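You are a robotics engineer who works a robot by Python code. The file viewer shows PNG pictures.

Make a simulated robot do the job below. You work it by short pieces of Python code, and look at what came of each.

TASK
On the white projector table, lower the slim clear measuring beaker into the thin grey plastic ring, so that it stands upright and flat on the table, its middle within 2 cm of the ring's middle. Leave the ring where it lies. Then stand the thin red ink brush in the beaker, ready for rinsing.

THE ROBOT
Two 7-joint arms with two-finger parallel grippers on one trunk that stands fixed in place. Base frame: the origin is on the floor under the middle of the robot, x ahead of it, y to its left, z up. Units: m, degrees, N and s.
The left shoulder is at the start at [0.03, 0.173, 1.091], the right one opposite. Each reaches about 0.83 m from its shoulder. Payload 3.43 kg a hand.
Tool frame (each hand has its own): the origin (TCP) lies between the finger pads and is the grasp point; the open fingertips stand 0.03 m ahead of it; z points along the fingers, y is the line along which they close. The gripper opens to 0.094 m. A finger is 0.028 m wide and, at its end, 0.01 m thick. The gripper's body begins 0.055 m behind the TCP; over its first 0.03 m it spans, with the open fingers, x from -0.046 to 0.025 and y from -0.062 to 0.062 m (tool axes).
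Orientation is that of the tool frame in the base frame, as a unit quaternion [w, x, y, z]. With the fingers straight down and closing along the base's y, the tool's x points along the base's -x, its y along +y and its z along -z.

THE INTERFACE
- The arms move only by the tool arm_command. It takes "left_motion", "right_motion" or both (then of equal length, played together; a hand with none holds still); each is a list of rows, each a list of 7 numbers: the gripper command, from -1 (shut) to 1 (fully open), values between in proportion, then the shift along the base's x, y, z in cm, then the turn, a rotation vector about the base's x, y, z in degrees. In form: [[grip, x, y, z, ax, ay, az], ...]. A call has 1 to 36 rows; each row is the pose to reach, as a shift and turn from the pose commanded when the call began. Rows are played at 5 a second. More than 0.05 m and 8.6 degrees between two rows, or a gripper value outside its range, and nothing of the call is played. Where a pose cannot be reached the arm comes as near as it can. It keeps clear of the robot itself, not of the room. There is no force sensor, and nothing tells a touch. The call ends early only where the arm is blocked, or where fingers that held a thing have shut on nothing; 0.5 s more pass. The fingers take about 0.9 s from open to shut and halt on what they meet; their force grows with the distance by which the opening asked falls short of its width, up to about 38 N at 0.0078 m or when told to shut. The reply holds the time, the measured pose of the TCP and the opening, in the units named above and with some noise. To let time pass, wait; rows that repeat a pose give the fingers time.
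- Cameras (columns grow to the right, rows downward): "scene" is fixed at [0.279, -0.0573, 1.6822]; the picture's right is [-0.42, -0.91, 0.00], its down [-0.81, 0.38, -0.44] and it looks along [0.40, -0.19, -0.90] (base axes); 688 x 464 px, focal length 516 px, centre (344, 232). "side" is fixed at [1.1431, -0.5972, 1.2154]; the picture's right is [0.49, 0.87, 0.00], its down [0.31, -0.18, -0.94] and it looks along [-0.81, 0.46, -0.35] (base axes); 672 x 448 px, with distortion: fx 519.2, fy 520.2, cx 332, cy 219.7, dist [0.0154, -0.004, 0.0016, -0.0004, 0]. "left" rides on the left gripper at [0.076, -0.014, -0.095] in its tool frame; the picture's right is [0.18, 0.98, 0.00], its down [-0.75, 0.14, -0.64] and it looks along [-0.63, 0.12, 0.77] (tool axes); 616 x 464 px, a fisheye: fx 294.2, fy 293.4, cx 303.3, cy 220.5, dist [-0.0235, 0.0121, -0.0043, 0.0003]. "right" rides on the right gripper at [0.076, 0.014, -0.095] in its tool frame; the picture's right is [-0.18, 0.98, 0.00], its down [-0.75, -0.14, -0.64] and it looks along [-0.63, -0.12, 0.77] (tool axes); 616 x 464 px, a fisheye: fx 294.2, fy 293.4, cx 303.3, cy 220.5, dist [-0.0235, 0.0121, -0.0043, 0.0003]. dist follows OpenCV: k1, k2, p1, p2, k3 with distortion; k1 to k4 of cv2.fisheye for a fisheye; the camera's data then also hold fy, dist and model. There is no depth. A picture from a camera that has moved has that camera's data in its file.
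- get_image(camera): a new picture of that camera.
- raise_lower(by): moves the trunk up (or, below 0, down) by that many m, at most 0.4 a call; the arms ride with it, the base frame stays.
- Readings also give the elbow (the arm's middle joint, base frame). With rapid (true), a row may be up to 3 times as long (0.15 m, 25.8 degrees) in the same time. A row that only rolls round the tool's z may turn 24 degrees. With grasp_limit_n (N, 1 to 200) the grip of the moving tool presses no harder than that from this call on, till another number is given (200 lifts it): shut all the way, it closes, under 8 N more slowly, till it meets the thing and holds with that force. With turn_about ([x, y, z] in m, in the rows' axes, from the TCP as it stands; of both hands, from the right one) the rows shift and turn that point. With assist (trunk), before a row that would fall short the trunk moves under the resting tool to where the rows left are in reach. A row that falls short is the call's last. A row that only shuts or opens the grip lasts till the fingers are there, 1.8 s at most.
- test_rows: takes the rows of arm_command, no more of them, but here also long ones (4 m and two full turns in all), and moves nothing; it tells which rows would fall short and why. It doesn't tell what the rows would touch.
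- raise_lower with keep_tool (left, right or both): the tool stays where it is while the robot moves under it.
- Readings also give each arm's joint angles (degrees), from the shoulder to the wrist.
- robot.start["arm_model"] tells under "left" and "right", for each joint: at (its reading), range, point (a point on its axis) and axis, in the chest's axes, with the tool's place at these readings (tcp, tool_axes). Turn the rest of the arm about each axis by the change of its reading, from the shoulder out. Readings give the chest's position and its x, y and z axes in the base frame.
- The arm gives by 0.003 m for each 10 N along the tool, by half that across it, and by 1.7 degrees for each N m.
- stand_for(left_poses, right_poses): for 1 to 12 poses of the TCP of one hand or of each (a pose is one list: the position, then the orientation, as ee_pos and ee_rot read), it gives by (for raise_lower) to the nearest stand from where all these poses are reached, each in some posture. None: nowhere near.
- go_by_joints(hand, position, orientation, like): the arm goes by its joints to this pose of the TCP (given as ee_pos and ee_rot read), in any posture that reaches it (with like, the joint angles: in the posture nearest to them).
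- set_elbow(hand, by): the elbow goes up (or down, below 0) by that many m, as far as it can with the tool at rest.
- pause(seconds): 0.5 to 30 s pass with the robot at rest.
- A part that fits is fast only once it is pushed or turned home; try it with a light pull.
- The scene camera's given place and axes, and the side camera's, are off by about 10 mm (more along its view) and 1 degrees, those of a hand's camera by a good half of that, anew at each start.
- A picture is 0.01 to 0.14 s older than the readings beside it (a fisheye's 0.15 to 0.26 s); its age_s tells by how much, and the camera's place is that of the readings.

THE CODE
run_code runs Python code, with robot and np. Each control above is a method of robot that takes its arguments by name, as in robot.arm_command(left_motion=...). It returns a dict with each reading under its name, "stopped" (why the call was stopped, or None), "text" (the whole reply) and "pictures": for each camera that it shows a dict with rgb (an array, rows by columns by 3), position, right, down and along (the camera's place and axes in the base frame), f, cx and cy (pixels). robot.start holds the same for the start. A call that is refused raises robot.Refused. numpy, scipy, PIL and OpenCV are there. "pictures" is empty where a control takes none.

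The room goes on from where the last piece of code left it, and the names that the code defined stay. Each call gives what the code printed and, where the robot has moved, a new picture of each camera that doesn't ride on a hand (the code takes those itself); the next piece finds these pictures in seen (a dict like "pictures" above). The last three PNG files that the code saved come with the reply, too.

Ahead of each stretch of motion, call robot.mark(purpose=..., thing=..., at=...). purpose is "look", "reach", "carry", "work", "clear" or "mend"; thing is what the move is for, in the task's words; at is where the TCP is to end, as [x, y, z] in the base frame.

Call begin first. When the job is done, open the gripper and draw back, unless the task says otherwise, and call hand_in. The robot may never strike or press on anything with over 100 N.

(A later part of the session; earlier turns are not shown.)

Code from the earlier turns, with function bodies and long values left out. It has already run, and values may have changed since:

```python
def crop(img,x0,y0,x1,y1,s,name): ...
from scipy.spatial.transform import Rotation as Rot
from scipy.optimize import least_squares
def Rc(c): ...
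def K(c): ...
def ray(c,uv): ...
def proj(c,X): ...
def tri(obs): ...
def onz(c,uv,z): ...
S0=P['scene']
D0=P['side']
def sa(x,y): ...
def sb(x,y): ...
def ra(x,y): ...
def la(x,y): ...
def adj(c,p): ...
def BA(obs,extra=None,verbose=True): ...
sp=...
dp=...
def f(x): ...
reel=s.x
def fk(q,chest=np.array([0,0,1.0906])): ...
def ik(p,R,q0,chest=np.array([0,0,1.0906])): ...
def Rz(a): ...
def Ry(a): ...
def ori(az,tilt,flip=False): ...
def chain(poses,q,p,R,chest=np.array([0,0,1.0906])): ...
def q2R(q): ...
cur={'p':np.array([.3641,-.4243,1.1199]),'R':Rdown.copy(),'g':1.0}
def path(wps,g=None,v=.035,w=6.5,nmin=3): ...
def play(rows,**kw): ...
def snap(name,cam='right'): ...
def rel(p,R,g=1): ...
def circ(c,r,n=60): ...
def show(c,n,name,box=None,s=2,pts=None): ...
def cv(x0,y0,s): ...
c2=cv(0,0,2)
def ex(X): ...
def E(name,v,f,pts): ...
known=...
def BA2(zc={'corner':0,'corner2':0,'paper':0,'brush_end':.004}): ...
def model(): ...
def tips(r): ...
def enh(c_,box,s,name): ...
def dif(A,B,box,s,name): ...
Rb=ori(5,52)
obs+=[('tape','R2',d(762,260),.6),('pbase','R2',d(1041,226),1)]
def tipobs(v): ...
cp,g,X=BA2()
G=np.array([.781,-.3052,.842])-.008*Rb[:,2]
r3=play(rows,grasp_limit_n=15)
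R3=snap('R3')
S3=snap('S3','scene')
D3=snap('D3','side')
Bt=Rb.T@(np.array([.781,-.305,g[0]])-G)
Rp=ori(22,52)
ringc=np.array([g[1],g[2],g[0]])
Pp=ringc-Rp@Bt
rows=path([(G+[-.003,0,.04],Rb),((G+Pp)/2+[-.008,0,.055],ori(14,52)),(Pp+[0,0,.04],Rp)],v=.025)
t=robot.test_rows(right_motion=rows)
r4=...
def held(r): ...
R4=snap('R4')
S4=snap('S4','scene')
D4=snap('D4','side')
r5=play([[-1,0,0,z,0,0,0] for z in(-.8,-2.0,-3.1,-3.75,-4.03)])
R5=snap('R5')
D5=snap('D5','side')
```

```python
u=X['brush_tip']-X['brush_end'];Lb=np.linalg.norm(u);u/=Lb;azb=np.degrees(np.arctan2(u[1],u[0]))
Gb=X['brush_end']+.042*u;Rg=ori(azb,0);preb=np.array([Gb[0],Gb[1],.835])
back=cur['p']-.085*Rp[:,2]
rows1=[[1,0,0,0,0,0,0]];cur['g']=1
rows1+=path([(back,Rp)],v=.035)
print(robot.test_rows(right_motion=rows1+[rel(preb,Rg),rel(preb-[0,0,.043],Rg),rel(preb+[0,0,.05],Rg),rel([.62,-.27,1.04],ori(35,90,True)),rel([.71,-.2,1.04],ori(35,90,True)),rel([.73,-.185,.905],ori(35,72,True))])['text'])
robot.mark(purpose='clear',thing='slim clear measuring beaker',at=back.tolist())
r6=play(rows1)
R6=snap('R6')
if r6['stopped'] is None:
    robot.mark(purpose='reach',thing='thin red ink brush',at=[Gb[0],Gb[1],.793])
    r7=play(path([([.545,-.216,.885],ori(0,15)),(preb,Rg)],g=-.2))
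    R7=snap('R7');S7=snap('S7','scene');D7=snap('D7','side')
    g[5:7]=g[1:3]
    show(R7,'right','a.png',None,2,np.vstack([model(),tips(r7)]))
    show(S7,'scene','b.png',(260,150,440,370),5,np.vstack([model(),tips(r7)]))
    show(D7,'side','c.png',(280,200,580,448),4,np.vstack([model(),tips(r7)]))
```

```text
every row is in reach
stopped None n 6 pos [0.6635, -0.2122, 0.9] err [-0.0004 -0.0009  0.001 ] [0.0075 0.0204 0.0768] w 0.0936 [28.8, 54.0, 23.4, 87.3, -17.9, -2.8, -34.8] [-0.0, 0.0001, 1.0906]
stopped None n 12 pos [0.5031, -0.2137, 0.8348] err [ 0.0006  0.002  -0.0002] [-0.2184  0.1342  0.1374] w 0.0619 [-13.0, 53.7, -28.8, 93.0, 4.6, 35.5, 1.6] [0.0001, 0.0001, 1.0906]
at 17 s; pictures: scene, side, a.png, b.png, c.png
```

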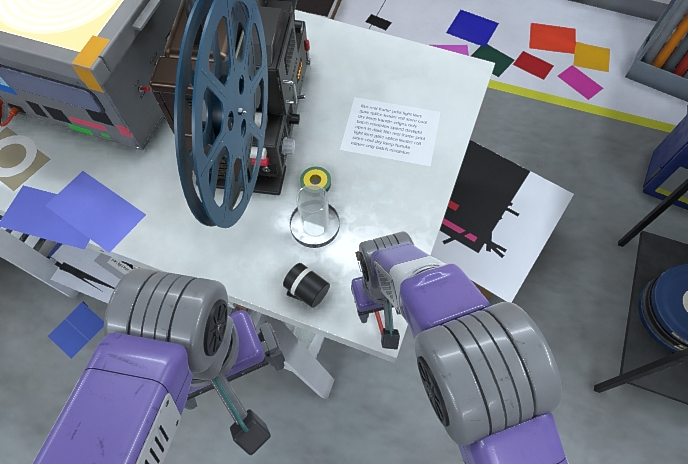

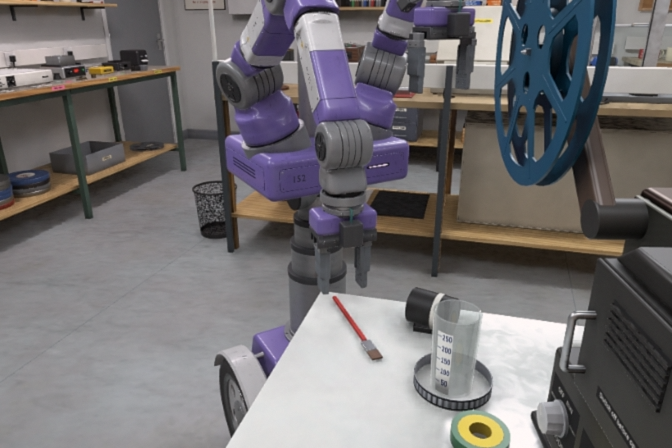

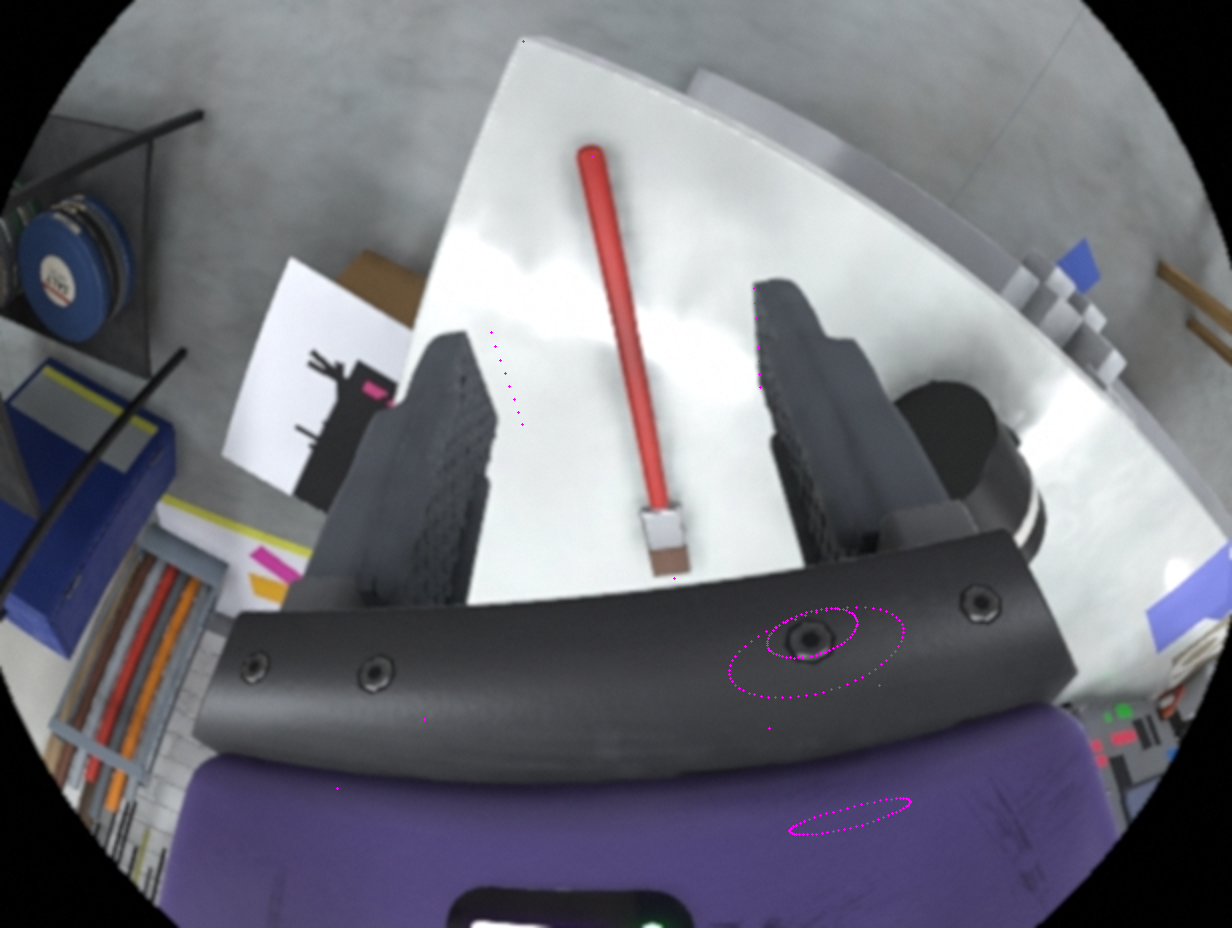

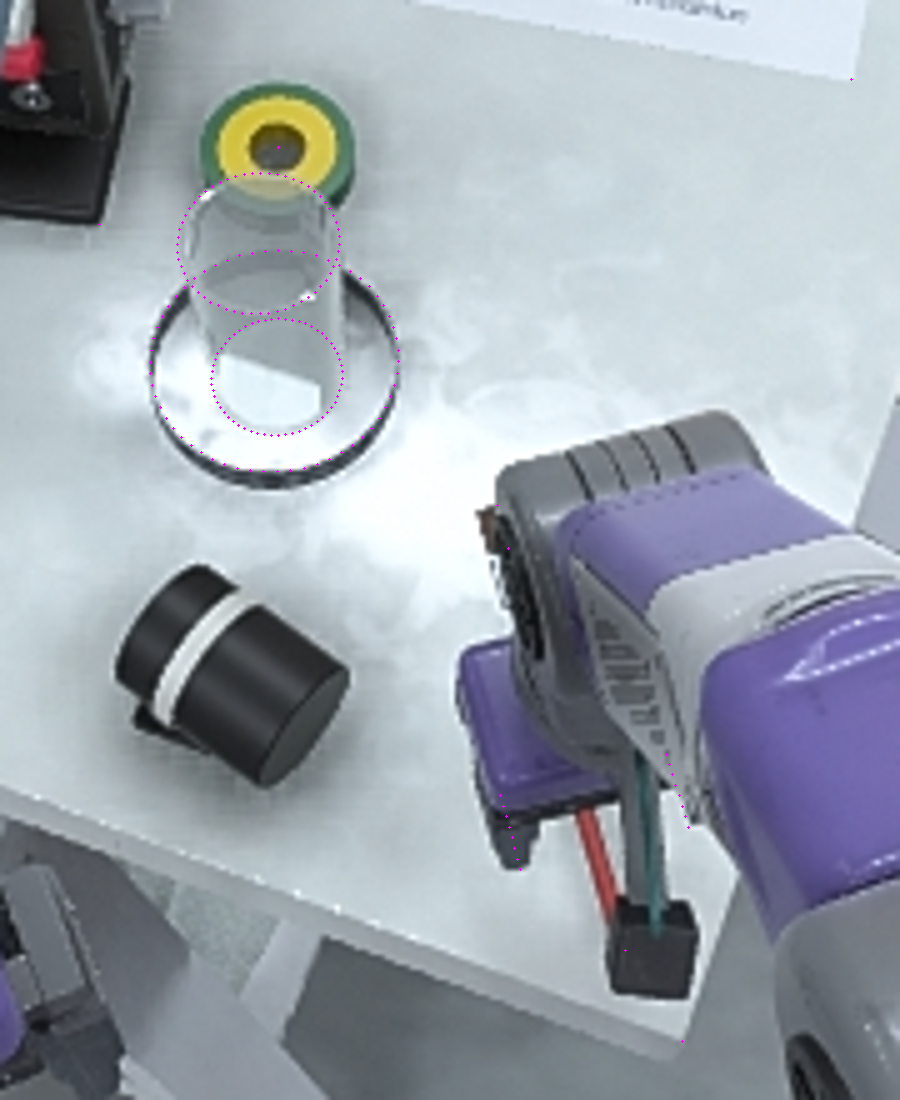

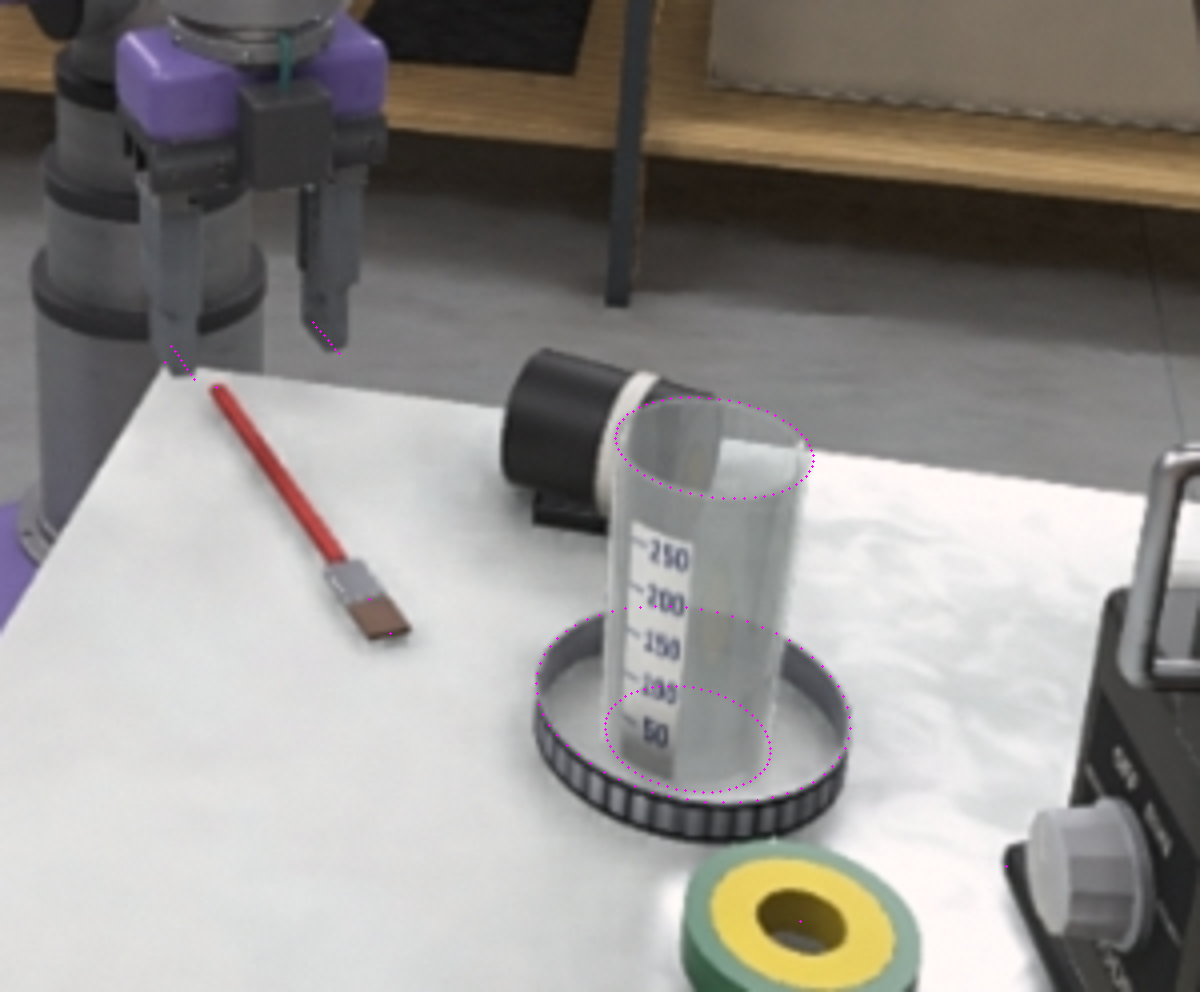

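```python
show(R7,'right','a.png',(230,0,400,300),4)
obs+=[('corner','R7',c2(521,40),1),('brush_end','R7',c2(590,153),1.2),('brush_tip','R7',c2(672,573),.8),('ferr','R7',c2(667,547),.8)]
obs+=[('tape','R3',c2(846,173),.8),('paper','R3',c2(52,228),1),('corner2','R3',c2(55,405),1),('tape','R4',c2(424,167),.8),('tape','R5',c2(422,263),.8)]
f4=cv(280,200,4)
p7=np.array(r7['right_ee_pos']);R7t=q2R(r7['right_ee_rot'])
known+=[(p7+R7t@[-.014,-.036,.03],'D7',f4(182,375),1.),(p7+R7t@[-.014,.036,.03],'D7',f4(336,350),1.)]
g_old=g.copy()
cp,g,X=BA2();g[5:7]=g[1:3]
show(D7,'side','b.png',(305,250,400,370),8,np.vstack([model(),tips(r7)]))
print(robot.get_image(camera='scene').keys())
```

```text
cost 54.389047187306396 147
scene [-0.0012 -0.002  -0.0201] [-0.4957 -0.9078 -0.4148]
side [ 0.0051  0.0032 -0.0006] [-0.5269 -0.3485  0.2087]
right [-0.0021 -0.0003  0.0057] [ 0.0604 -0.2036  0.0635]
left [ 0.0047 -0.0012  0.0028] [0.0042 0.1054 0.2874]
g [ 0.7595  0.732  -0.1818  0.05    0.0157  0.7815 -0.3049  0.0299  0.0266
  0.1108  0.7062 -0.3336] 
 [0.0012 0.0011 0.0011 0.0002 0.0003 0.0012 0.001  0.0002 0.0005 0.0006
 0.0012 0.001 ]
brush_end [ 0.4605 -0.207   0.7637] [0.0012 0.0011 0.0013]
brush_tip [ 0.6412 -0.2389  0.7634] [0.0012 0.0011 0.0013]
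corner [ 0.4232 -0.2122  0.7593] [0.0013 0.0011 0.0013]
corner2 [ 0.9546 -0.7407  0.7595] [0.0032 0.0032 0.0015]
ferr [ 0.622  -0.2352  0.7641] [0.0012 0.0011 0.0013]
paper [ 0.7615 -0.4631  0.76  ] [0.0016 0.0015 0.0014]
pbase [ 0.8271 -0.1411  0.7625] [0.0018 0.0016 0.0017]
tape [ 0.8231 -0.2219  0.7751] [0.0013 0.0011 0.0013]
res (array([ 0.523 , -0.1807,  0.8046]), 'D7') [ 2.9329 -0.3154]
dict_keys(['stopped', 'text', 'taken', 'pictures'])
at 18 s; pictures: a.png, b.png
```

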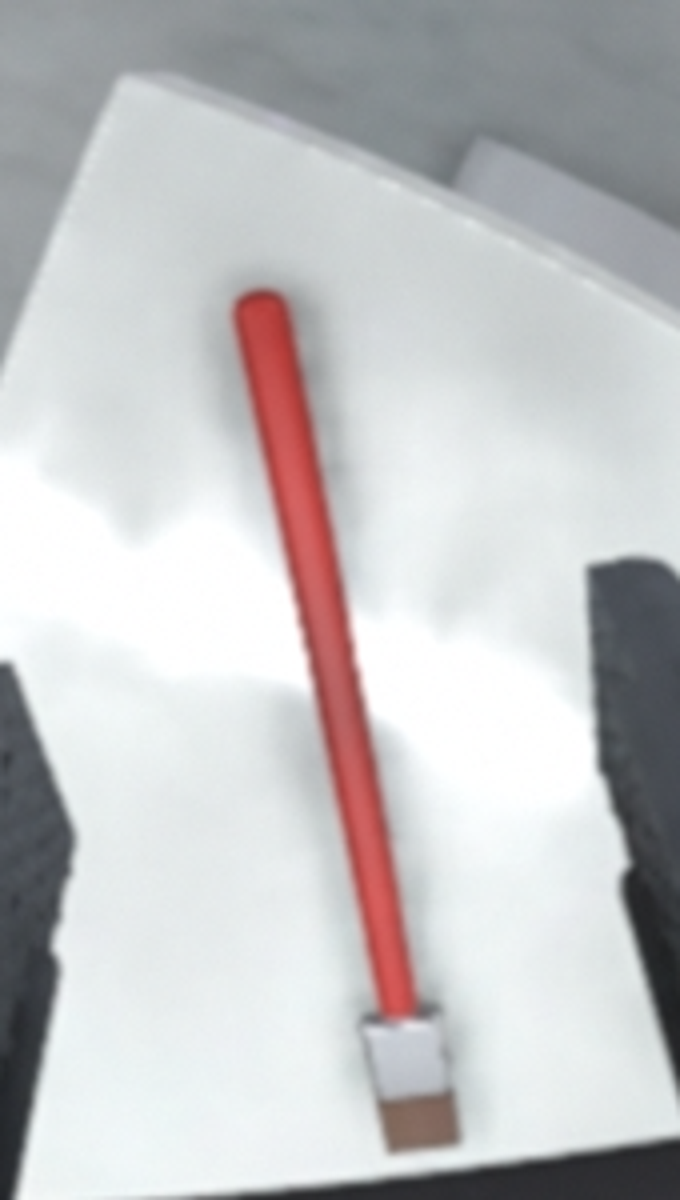

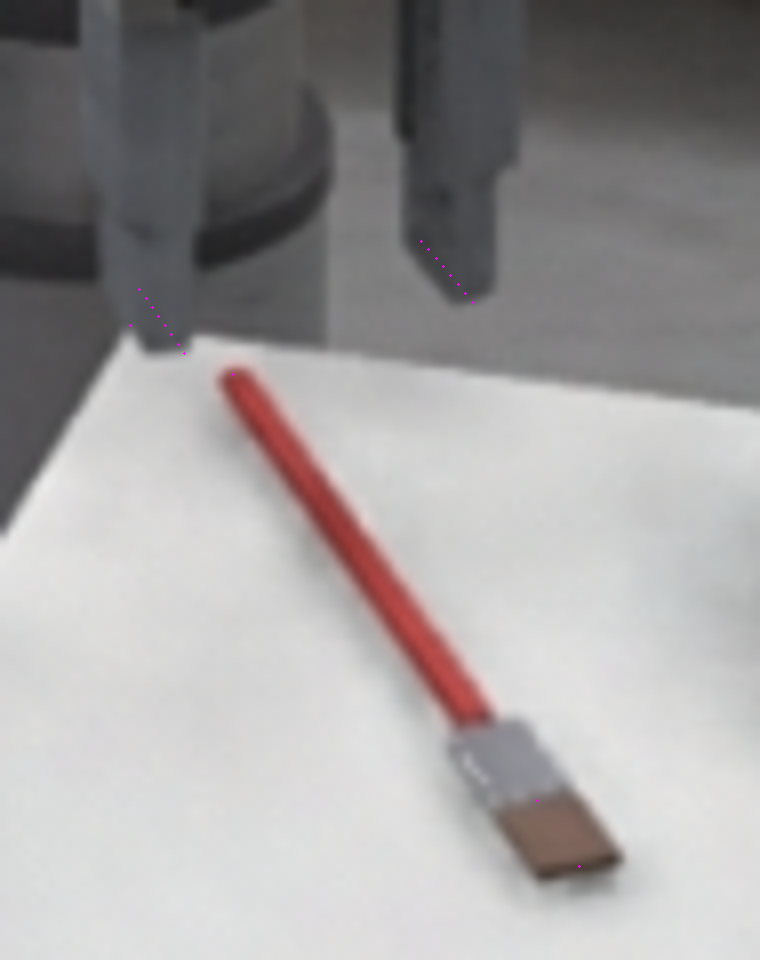

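```python
u=X['brush_tip']-X['brush_end'];Lb=np.linalg.norm(u);u/=Lb
Gb=X['brush_end']+.042*u;Gg=np.array([Gb[0],Gb[1]-.0005,.7913]);print(Gg,Lb)
robot.mark(purpose='reach',thing='thin red ink brush',at=Gg.tolist())
dd=(Gg-cur['p'])*100
r8=play([[-.4,*(dd*k),0,0,0] for k in(.2,.5,.78,.94,1)],grasp_limit_n=25)
R8=snap('R8');S8=snap('S8','scene');D8=snap('D8','side')
show(R8,'right','a.png',(200,0,440,300),4,np.vstack([model(),tips(r8)]))
show(D8,'side','b.png',(305,250,400,370),8,np.vstack([model(),tips(r8)]))
```

```text
[ 0.5019 -0.2148  0.7913] 0.1834427345838261
stopped None n 5 pos [0.5027, -0.2145, 0.7925] err [0.0008 0.0003 0.0012] [-0.2183  0.1342  0.0232] w 0.0298 [-10.0, 58.9, -27.0, 91.5, 5.3, 31.3, 1.0] [-0.0, 0.0001, 1.0906]
at 19 s; pictures: scene, side, a.png, b.png
```

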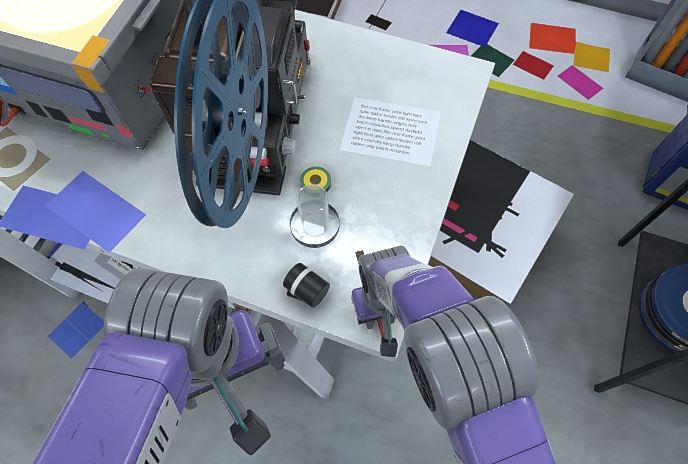

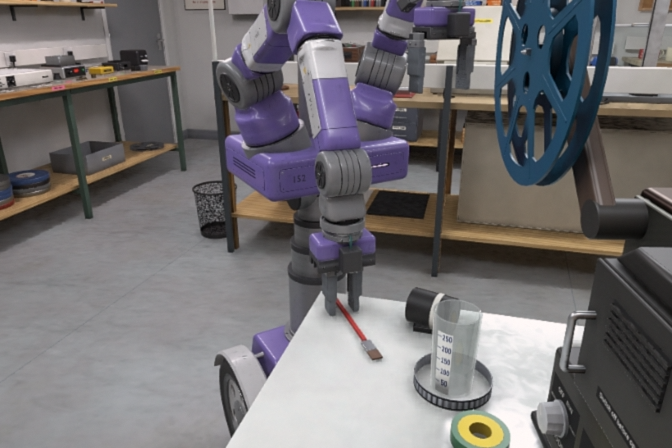

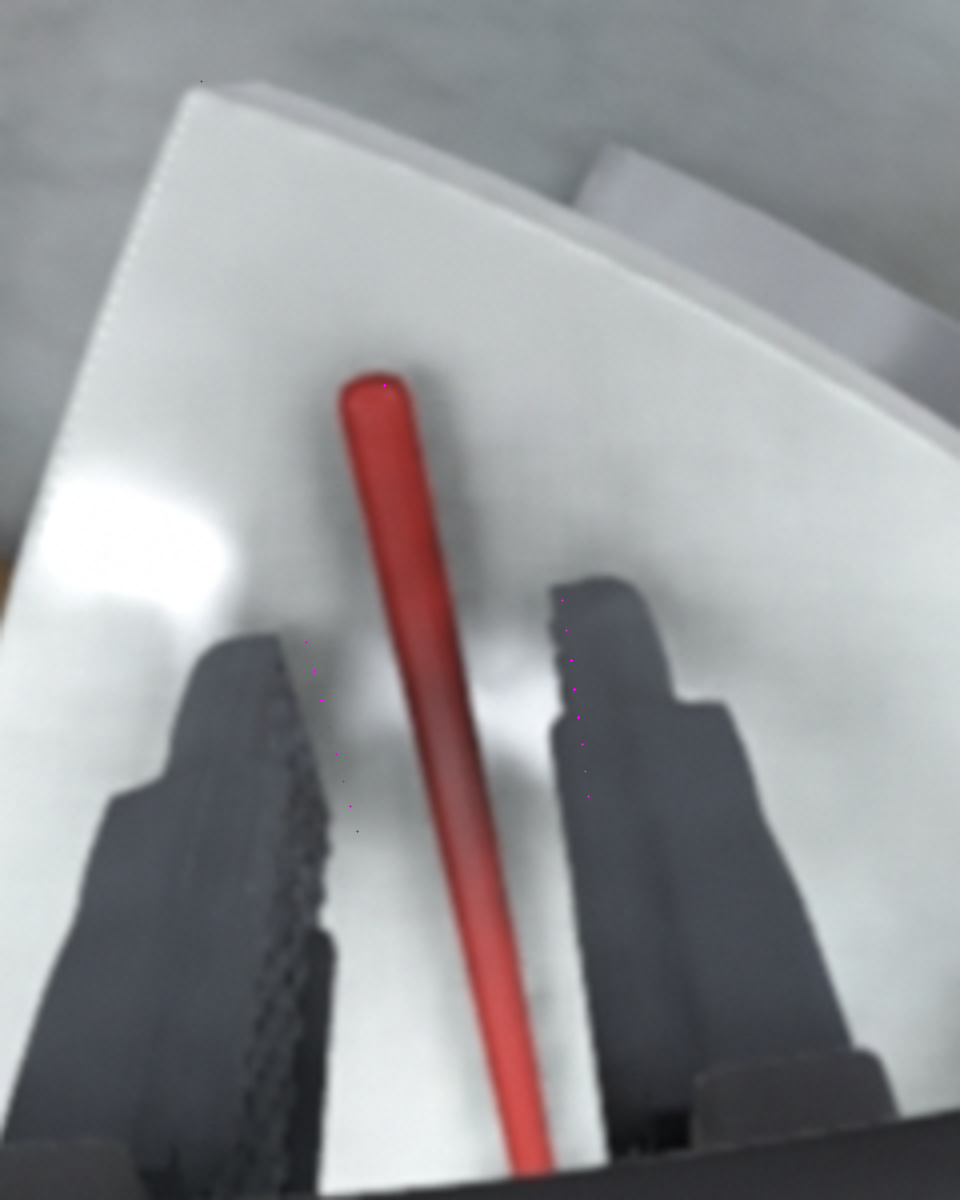

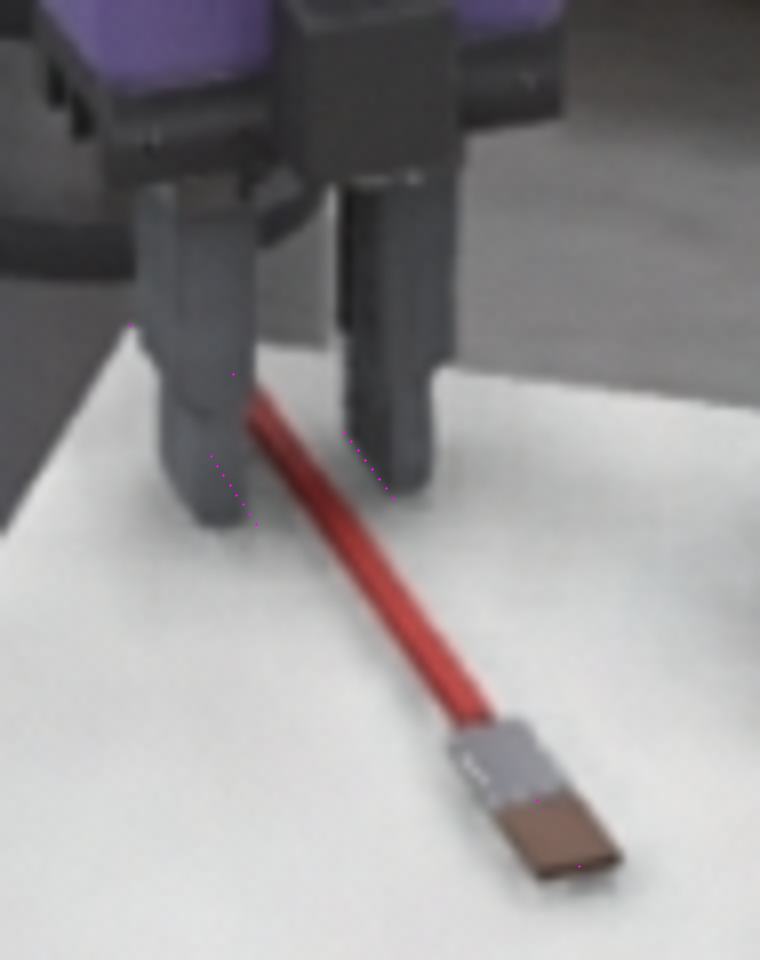

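```python
robot.mark(purpose='reach',thing='thin red ink brush',at=(cur['p']+[0,.0004,-.0012]).tolist())
r9=play([[-.6,0,.04,-.12,0,0,0],[-1,0,.04,-.12,0,0,0]],grasp_limit_n=25)
R9=snap('R9');D9=snap('D9','side')
show(R9,'right','a.png',(200,0,440,300),4)
show(D9,'side','b.png',(305,250,400,370),8,np.vstack([model(),tips(r9)]))
```

```text
stopped None n 2 pos [0.5022, -0.2147, 0.7913] err [ 0.0003 -0.0003  0.0012] [0.1242 0.1042 0.0232] w 0.0068 [-9.7, 58.9, -26.7, 91.5, 5.5, 31.1, 0.8] [-0.0, 0.0001, 1.0906]
at 20 s; pictures: scene, side, a.png, b.png
```

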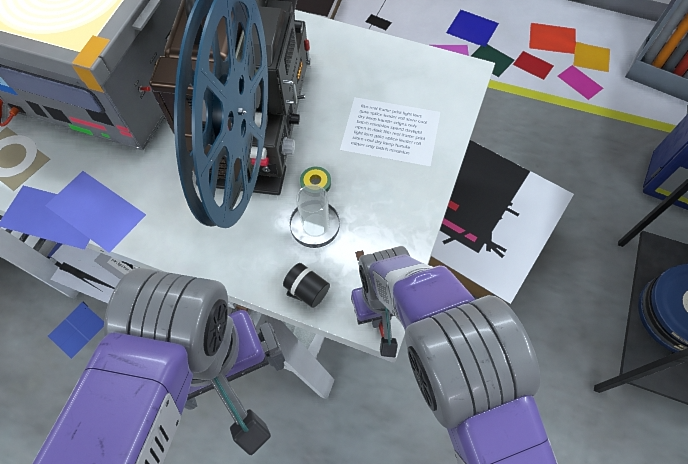

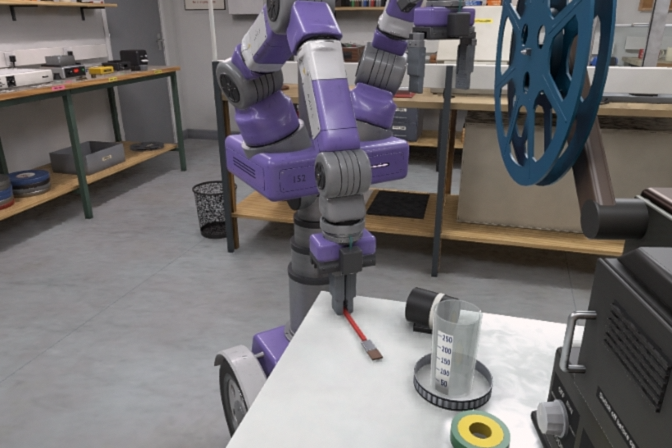

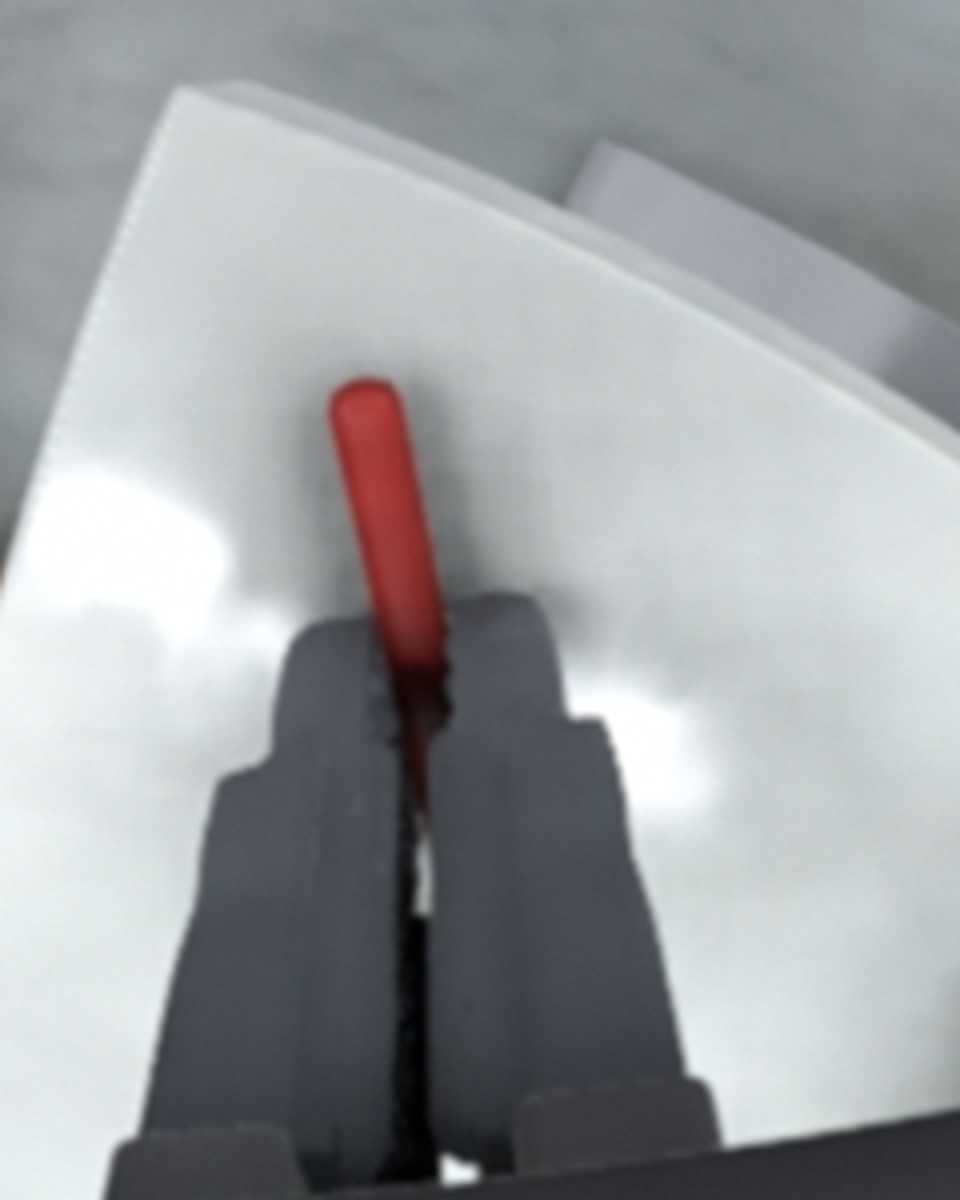

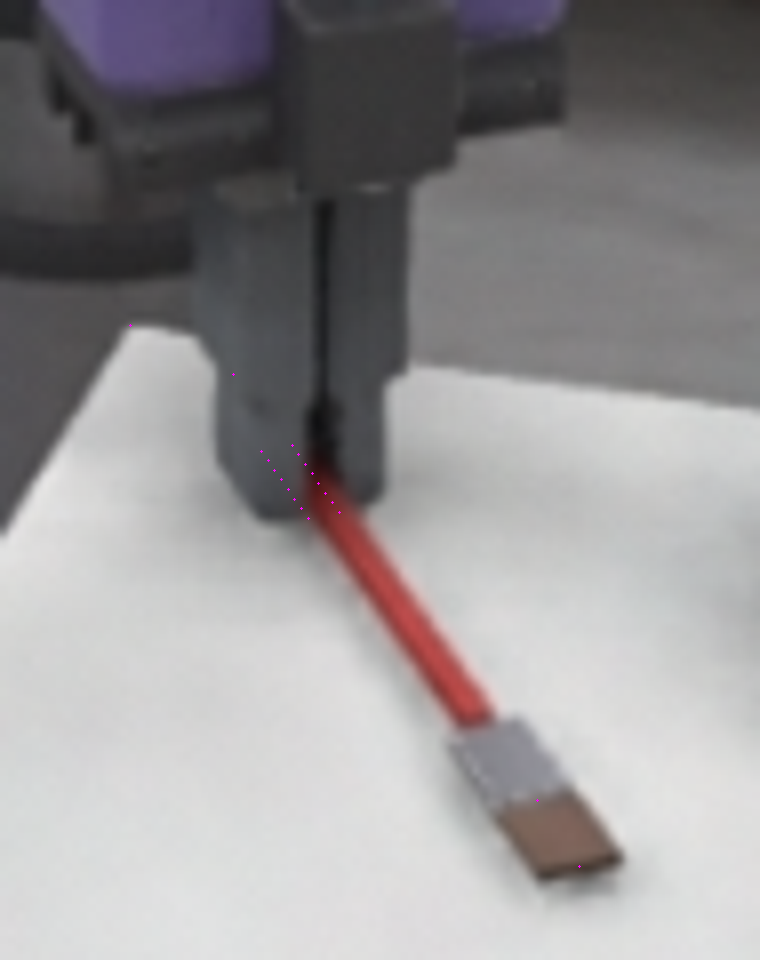

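```python
S=adj(S0,cp['scene']);D=adj(D0,cp['side'])
def f(x):
    n=np.array([np.cos(x[4]),np.sin(x[4]),0]);r=[]
    for c_,ps in((S,sp),(D,dp)):
        for p in ps:
            o,d_=ray(c_,p);Y=o+d_*((x[:3]-o)@n)/(d_@n);r.append(np.linalg.norm(Y-x[:3])-x[3])
    return r
reel=least_squares(f,reel).x;print(reel,tri([(S,(130+462/4,450/4)),(D,(460+182/3,153/3))]))
p9=np.array(r9['right_ee_pos'])
tipT=Rg.T@(X['brush_tip']-p9);endT=Rg.T@(X['brush_end']-p9);tipT[1]=endT[1]=0;print(tipT,endT)
bk=np.array([.7318,-.1835,.76]);zr=.8705
Ri=ori(35,90,True)
Ph=np.array([bk[0],bk[1],zr+.022])-Ri@tipT
rv=Rot.from_matrix(Ri@Rg.T).as_rotvec();print(np.degrees(rv))
def Rt(t): return Rot.from_rotvec(rv*t).as_matrix()@Rg
rows=path([(cur['p']+[0,0,.05],Rg),([.545,-.24,.96],Rt(.35)),([.64,-.24,1.04],Rt(.8)),(Ph,Ri)],v=.025,w=7)
hand=np.array([[x,y,z] for x in(-.046,.025) for y in(-.065,.065) for z in(-.055,-.11)]+[[0,0,.03],[.1,.03,-.08],[.1,0,-.12]]+[[x,y,z] for x in(-.045,.045) for y in(-.045,.045) for z in(-.15,-.25)])
br=np.linspace(tipT,endT,12)
def clr(Q):
    n=np.array([np.cos(reel[4]),np.sin(reel[4]),0]);d_=Q-reel[:3];h=d_@n;rad=np.linalg.norm(d_-np.outer(h,n),axis=1)
    dr=np.hypot(np.maximum(-h,0),np.maximum(rad-reel[3],0)).min()
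    db=np.hypot(np.maximum(np.linalg.norm(Q[:,:2]-bk[:2],axis=1)-.03,0),np.maximum(Q[:,2]-zr,0)).min()
    return np.array([dr,db,np.linalg.norm(Q-[.611,-.115,.787],axis=1).min()-.05,Q[:,2].min()-.76]).round(3)
def chk(rows):
    for r in rows:
        p=cur['p']+np.array(r[1:4])/100;R=Rot.from_rotvec(np.radians(r[4:])).as_matrix()@cur['R']
        print(p.round(3),'tip',(p+R@tipT).round(3),'hand',clr(p+hand@R.T),'brush',clr(p+br@R.T))
chk(rows);print(robot.test_rows(right_motion=rows)['text'])
```

```text
[ 0.7233 -0.0999  1.1771  0.1528  1.0133] (array([ 0.7142, -0.1062,  1.1753]), [0.0003, 0.0003])
[-0.1411  0.      0.0279] [0.0424 0.     0.0276]
[ 106.5603   23.6166 -100.835 ]
[ 0.502 -0.214  0.797] tip [ 0.641 -0.239  0.769] hand [0.156 0.145 0.044 0.007] brush [0.302 0.077 0.068 0.009]
[ 0.502 -0.214  0.812] tip [ 0.641 -0.239  0.784] hand [0.156 0.145 0.055 0.022] brush [0.289 0.077 0.067 0.024]
[ 0.502 -0.214  0.834] tip [ 0.641 -0.239  0.806] hand [0.156 0.146 0.072 0.044] brush [0.272 0.077 0.068 0.046]
[ 0.502 -0.215  0.852] tip [ 0.641 -0.24   0.823] hand [0.157 0.149 0.088 0.062] brush [0.258 0.077 0.073 0.063]
[ 0.504 -0.217  0.868] tip [ 0.642 -0.246  0.838] hand [0.157 0.149 0.105 0.078] brush [0.25  0.079 0.082 0.078]
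[ 0.508 -0.22   0.884] tip [ 0.643 -0.255  0.85 ] hand [0.156 0.15  0.11  0.095] brush [0.246 0.084 0.093 0.09 ]
[ 0.513 -0.224  0.9  ] tip [ 0.645 -0.267  0.86 ] hand [0.162 0.151 0.116 0.11 ] brush [0.247 0.09  0.104 0.1  ]
[ 0.519 -0.229  0.914] tip [ 0.646 -0.278  0.867] hand [0.171 0.155 0.121 0.125] brush [0.249 0.098 0.114 0.107]
[ 0.526 -0.233  0.927] tip [ 0.646 -0.289  0.872] hand [0.175 0.161 0.127 0.139] brush [0.248 0.106 0.123 0.112]
[ 0.532 -0.237  0.94 ] tip [ 0.646 -0.298  0.876] hand [0.182 0.168 0.133 0.153] brush [0.242 0.113 0.131 0.116]
[ 0.539 -0.239  0.951] tip [ 0.646 -0.304  0.879] hand [0.184 0.175 0.139 0.166] brush [0.23  0.119 0.137 0.119]
[ 0.546 -0.24   0.961] tip [ 0.646 -0.307  0.882] hand [0.187 0.172 0.145 0.177] brush [0.216 0.121 0.143 0.122]
[ 0.552 -0.24   0.971] tip [ 0.646 -0.307  0.885] hand [0.189 0.17  0.151 0.189] brush [0.203 0.121 0.148 0.125]
[ 0.559 -0.24   0.981] tip [ 0.646 -0.307  0.889] hand [0.192 0.168 0.157 0.2  ] brush [0.191 0.121 0.153 0.129]
[ 0.566 -0.24   0.991] tip [ 0.647 -0.306  0.892] hand [0.191 0.168 0.165 0.206] brush [0.179 0.12  0.157 0.132]
[ 0.574 -0.24   1.001] tip [ 0.649 -0.304  0.896] hand [0.181 0.168 0.173 0.21 ] brush [0.169 0.118 0.162 0.136]
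[ 0.582 -0.24   1.01 ] tip [ 0.651 -0.301  0.899] hand [0.173 0.169 0.181 0.214] brush [0.16  0.116 0.165 0.139]
[ 0.591 -0.24   1.018] tip [ 0.653 -0.297  0.902] hand [0.165 0.17  0.189 0.218] brush [0.153 0.112 0.166 0.142]
[ 0.6   -0.24   1.026] tip [ 0.656 -0.292  0.904] hand [0.158 0.171 0.197 0.222] brush [0.147 0.107 0.166 0.144]
[ 0.61  -0.24   1.032] tip [ 0.66  -0.286  0.905] hand [0.151 0.172 0.205 0.225] brush [0.142 0.101 0.164 0.145]
[ 0.62  -0.24   1.036] tip [ 0.665 -0.28   0.906] hand [0.145 0.173 0.211 0.227] brush [0.136 0.094 0.16  0.146]
[ 0.63  -0.24   1.039] tip [ 0.671 -0.273  0.905] hand [0.139 0.173 0.212 0.228] brush [0.131 0.086 0.156 0.145]
[ 0.641 -0.24   1.04 ] tip [ 0.677 -0.265  0.903] hand [0.133 0.171 0.205 0.228] brush [0.126 0.076 0.151 0.143]
[ 0.653 -0.237  1.04 ] tip [ 0.685 -0.254  0.901] hand [0.124 0.169 0.196 0.228] brush [0.119 0.063 0.145 0.141]
[ 0.667 -0.23   1.039] tip [ 0.695 -0.239  0.899] hand [0.111 0.167 0.185 0.228] brush [0.107 0.046 0.137 0.139]
[ 0.681 -0.22   1.038] tip [ 0.707 -0.22   0.897] hand [0.095 0.159 0.175 0.228] brush [0.094 0.03  0.13  0.137]
[ 0.696 -0.208  1.036] tip [ 0.72  -0.2    0.895] hand [0.078 0.147 0.166 0.228] brush [0.079 0.024 0.125 0.135]
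[ 0.706 -0.202  1.034] tip [ 0.729 -0.188  0.893] hand [0.068 0.141 0.162 0.228] brush [0.07  0.023 0.124 0.133]
[ 0.709 -0.199  1.034] tip [ 0.732 -0.184  0.892] hand [0.064 0.139 0.161 0.228] brush [0.067 0.022 0.124 0.132]
every row is in reach
at 20 s; pictures: scene, side
```

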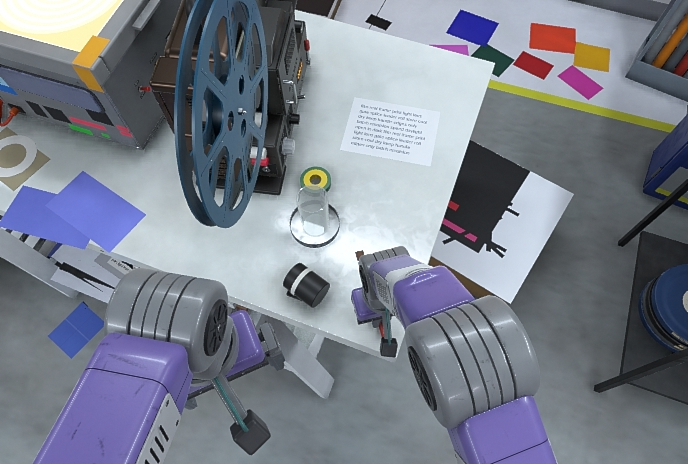

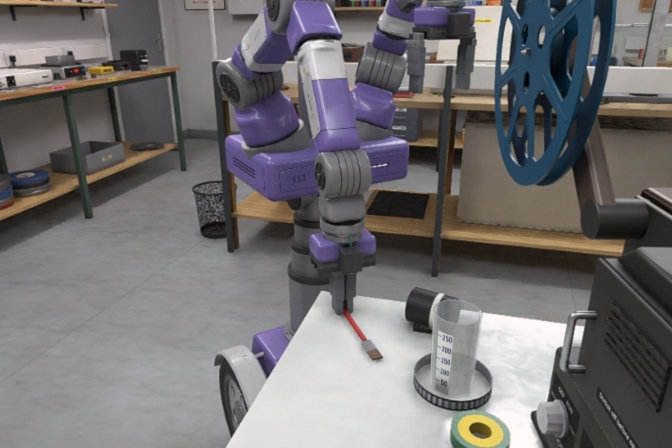

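```python
robot.mark(purpose='carry',thing='thin red ink brush',at=Ph.tolist())
r10=play([[-1,0,0,z,0,0,0] for z in(.7,2.4,4.0)])
R10=snap('R10');D10=snap('D10','side')
def bpts(r): return np.array(r['right_ee_pos'])+br@q2R(r['right_ee_rot']).T
dif(R9,R10,(250,70,370,220),3,'a.png')
show(D10,'side','b.png',(305,230,420,370),6,bpts(r10))
```

```text
stopped None n 3 pos [0.503, -0.2139, 0.8313] err [0.0011 0.0005 0.0012] [0.1242 0.1042 0.0232] w 0.0068 [-12.3, 53.8, -28.1, 93.1, 4.4, 34.9, 1.5] [-0.0, -0.0, 1.0906]
at 21 s; pictures: scene, side, a.png, b.png
```

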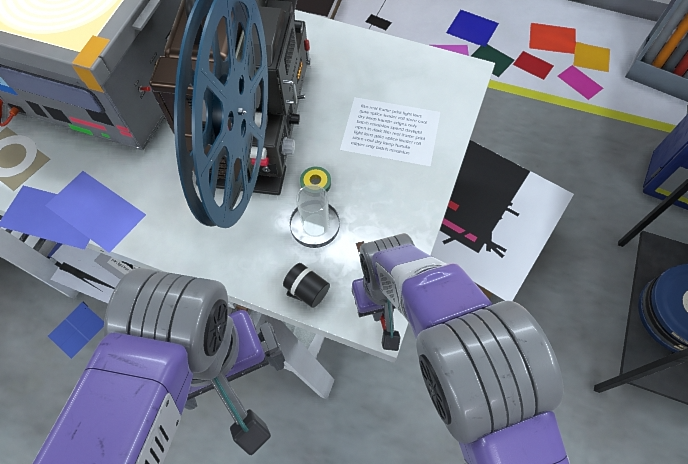

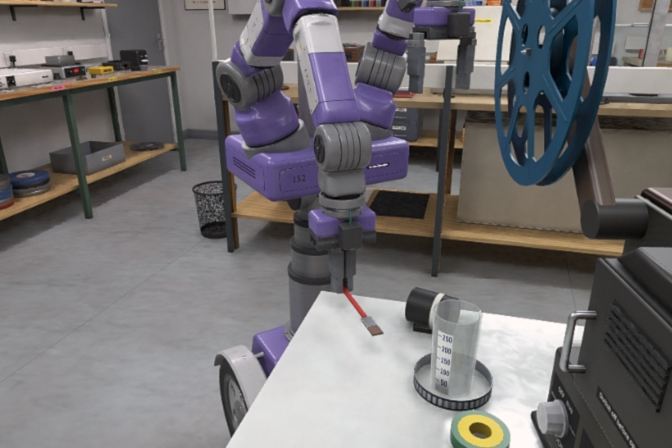

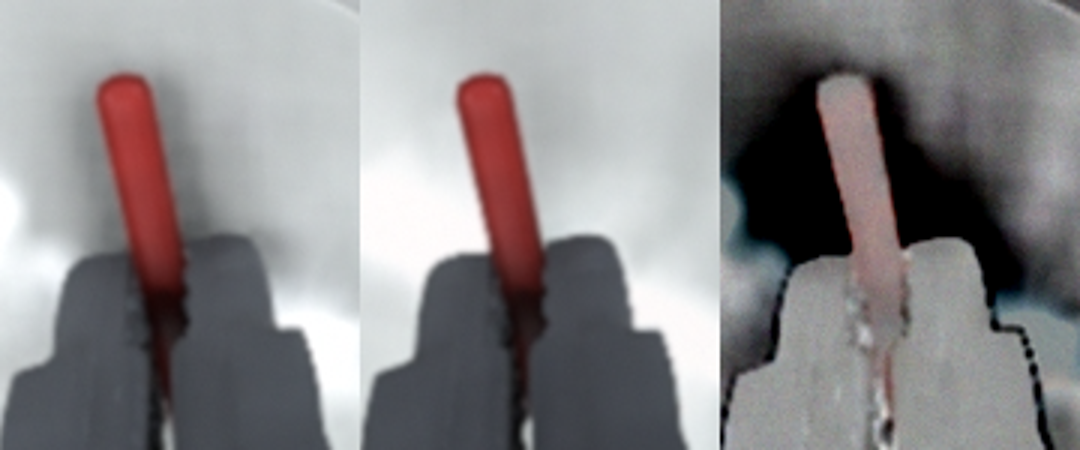

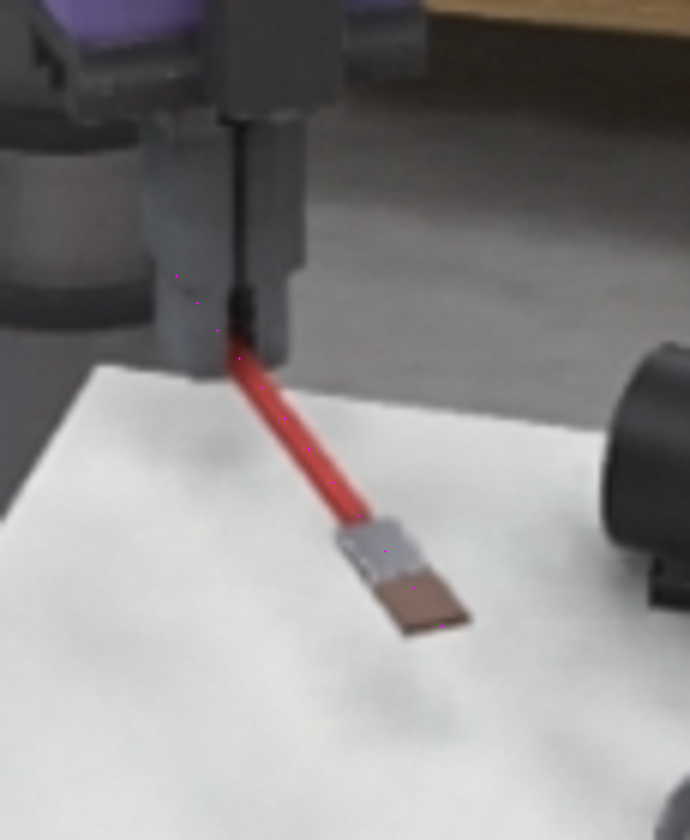

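```python
rows=path([([.545,-.228,.955],Rt(.35)),([.645,-.222,1.034],Rt(.8)),(Ph,Ri)],v=.025,w=7)
t=robot.test_rows(right_motion=rows)['text'];print(t)
robot.mark(purpose='carry',thing='thin red ink brush',at=Ph.tolist())
if 'every row' in t: r11=play(rows)
R11=snap('R11');S11=snap('S11','scene');D11=snap('D11','side')
def bm(r): return np.vstack([bpts(r),circ([bk[0],bk[1],zr],.03),circ(bk,.0266)])
show(R11,'right','a.png',None,2,bm(r11))
show(S11,'scene','b.png',(220,120,400,290),5,bm(r11))
show(D11,'side','c.png',(330,100,580,430),3,bm(r11))
```

```text
every row is in reach
stopped None n 24 pos [0.7086, -0.1988, 1.0342] err [-0.0004  0.0007  0.0006] [-0.0974  0.3091  0.2301] w 0.0068 [20.8, 54.5, 6.9, 75.4, 104.6, 48.8, 30.5] [-0.0006, -0.0007, 1.0905]
at 26 s; pictures: scene, side, a.png, b.png, c.png
```

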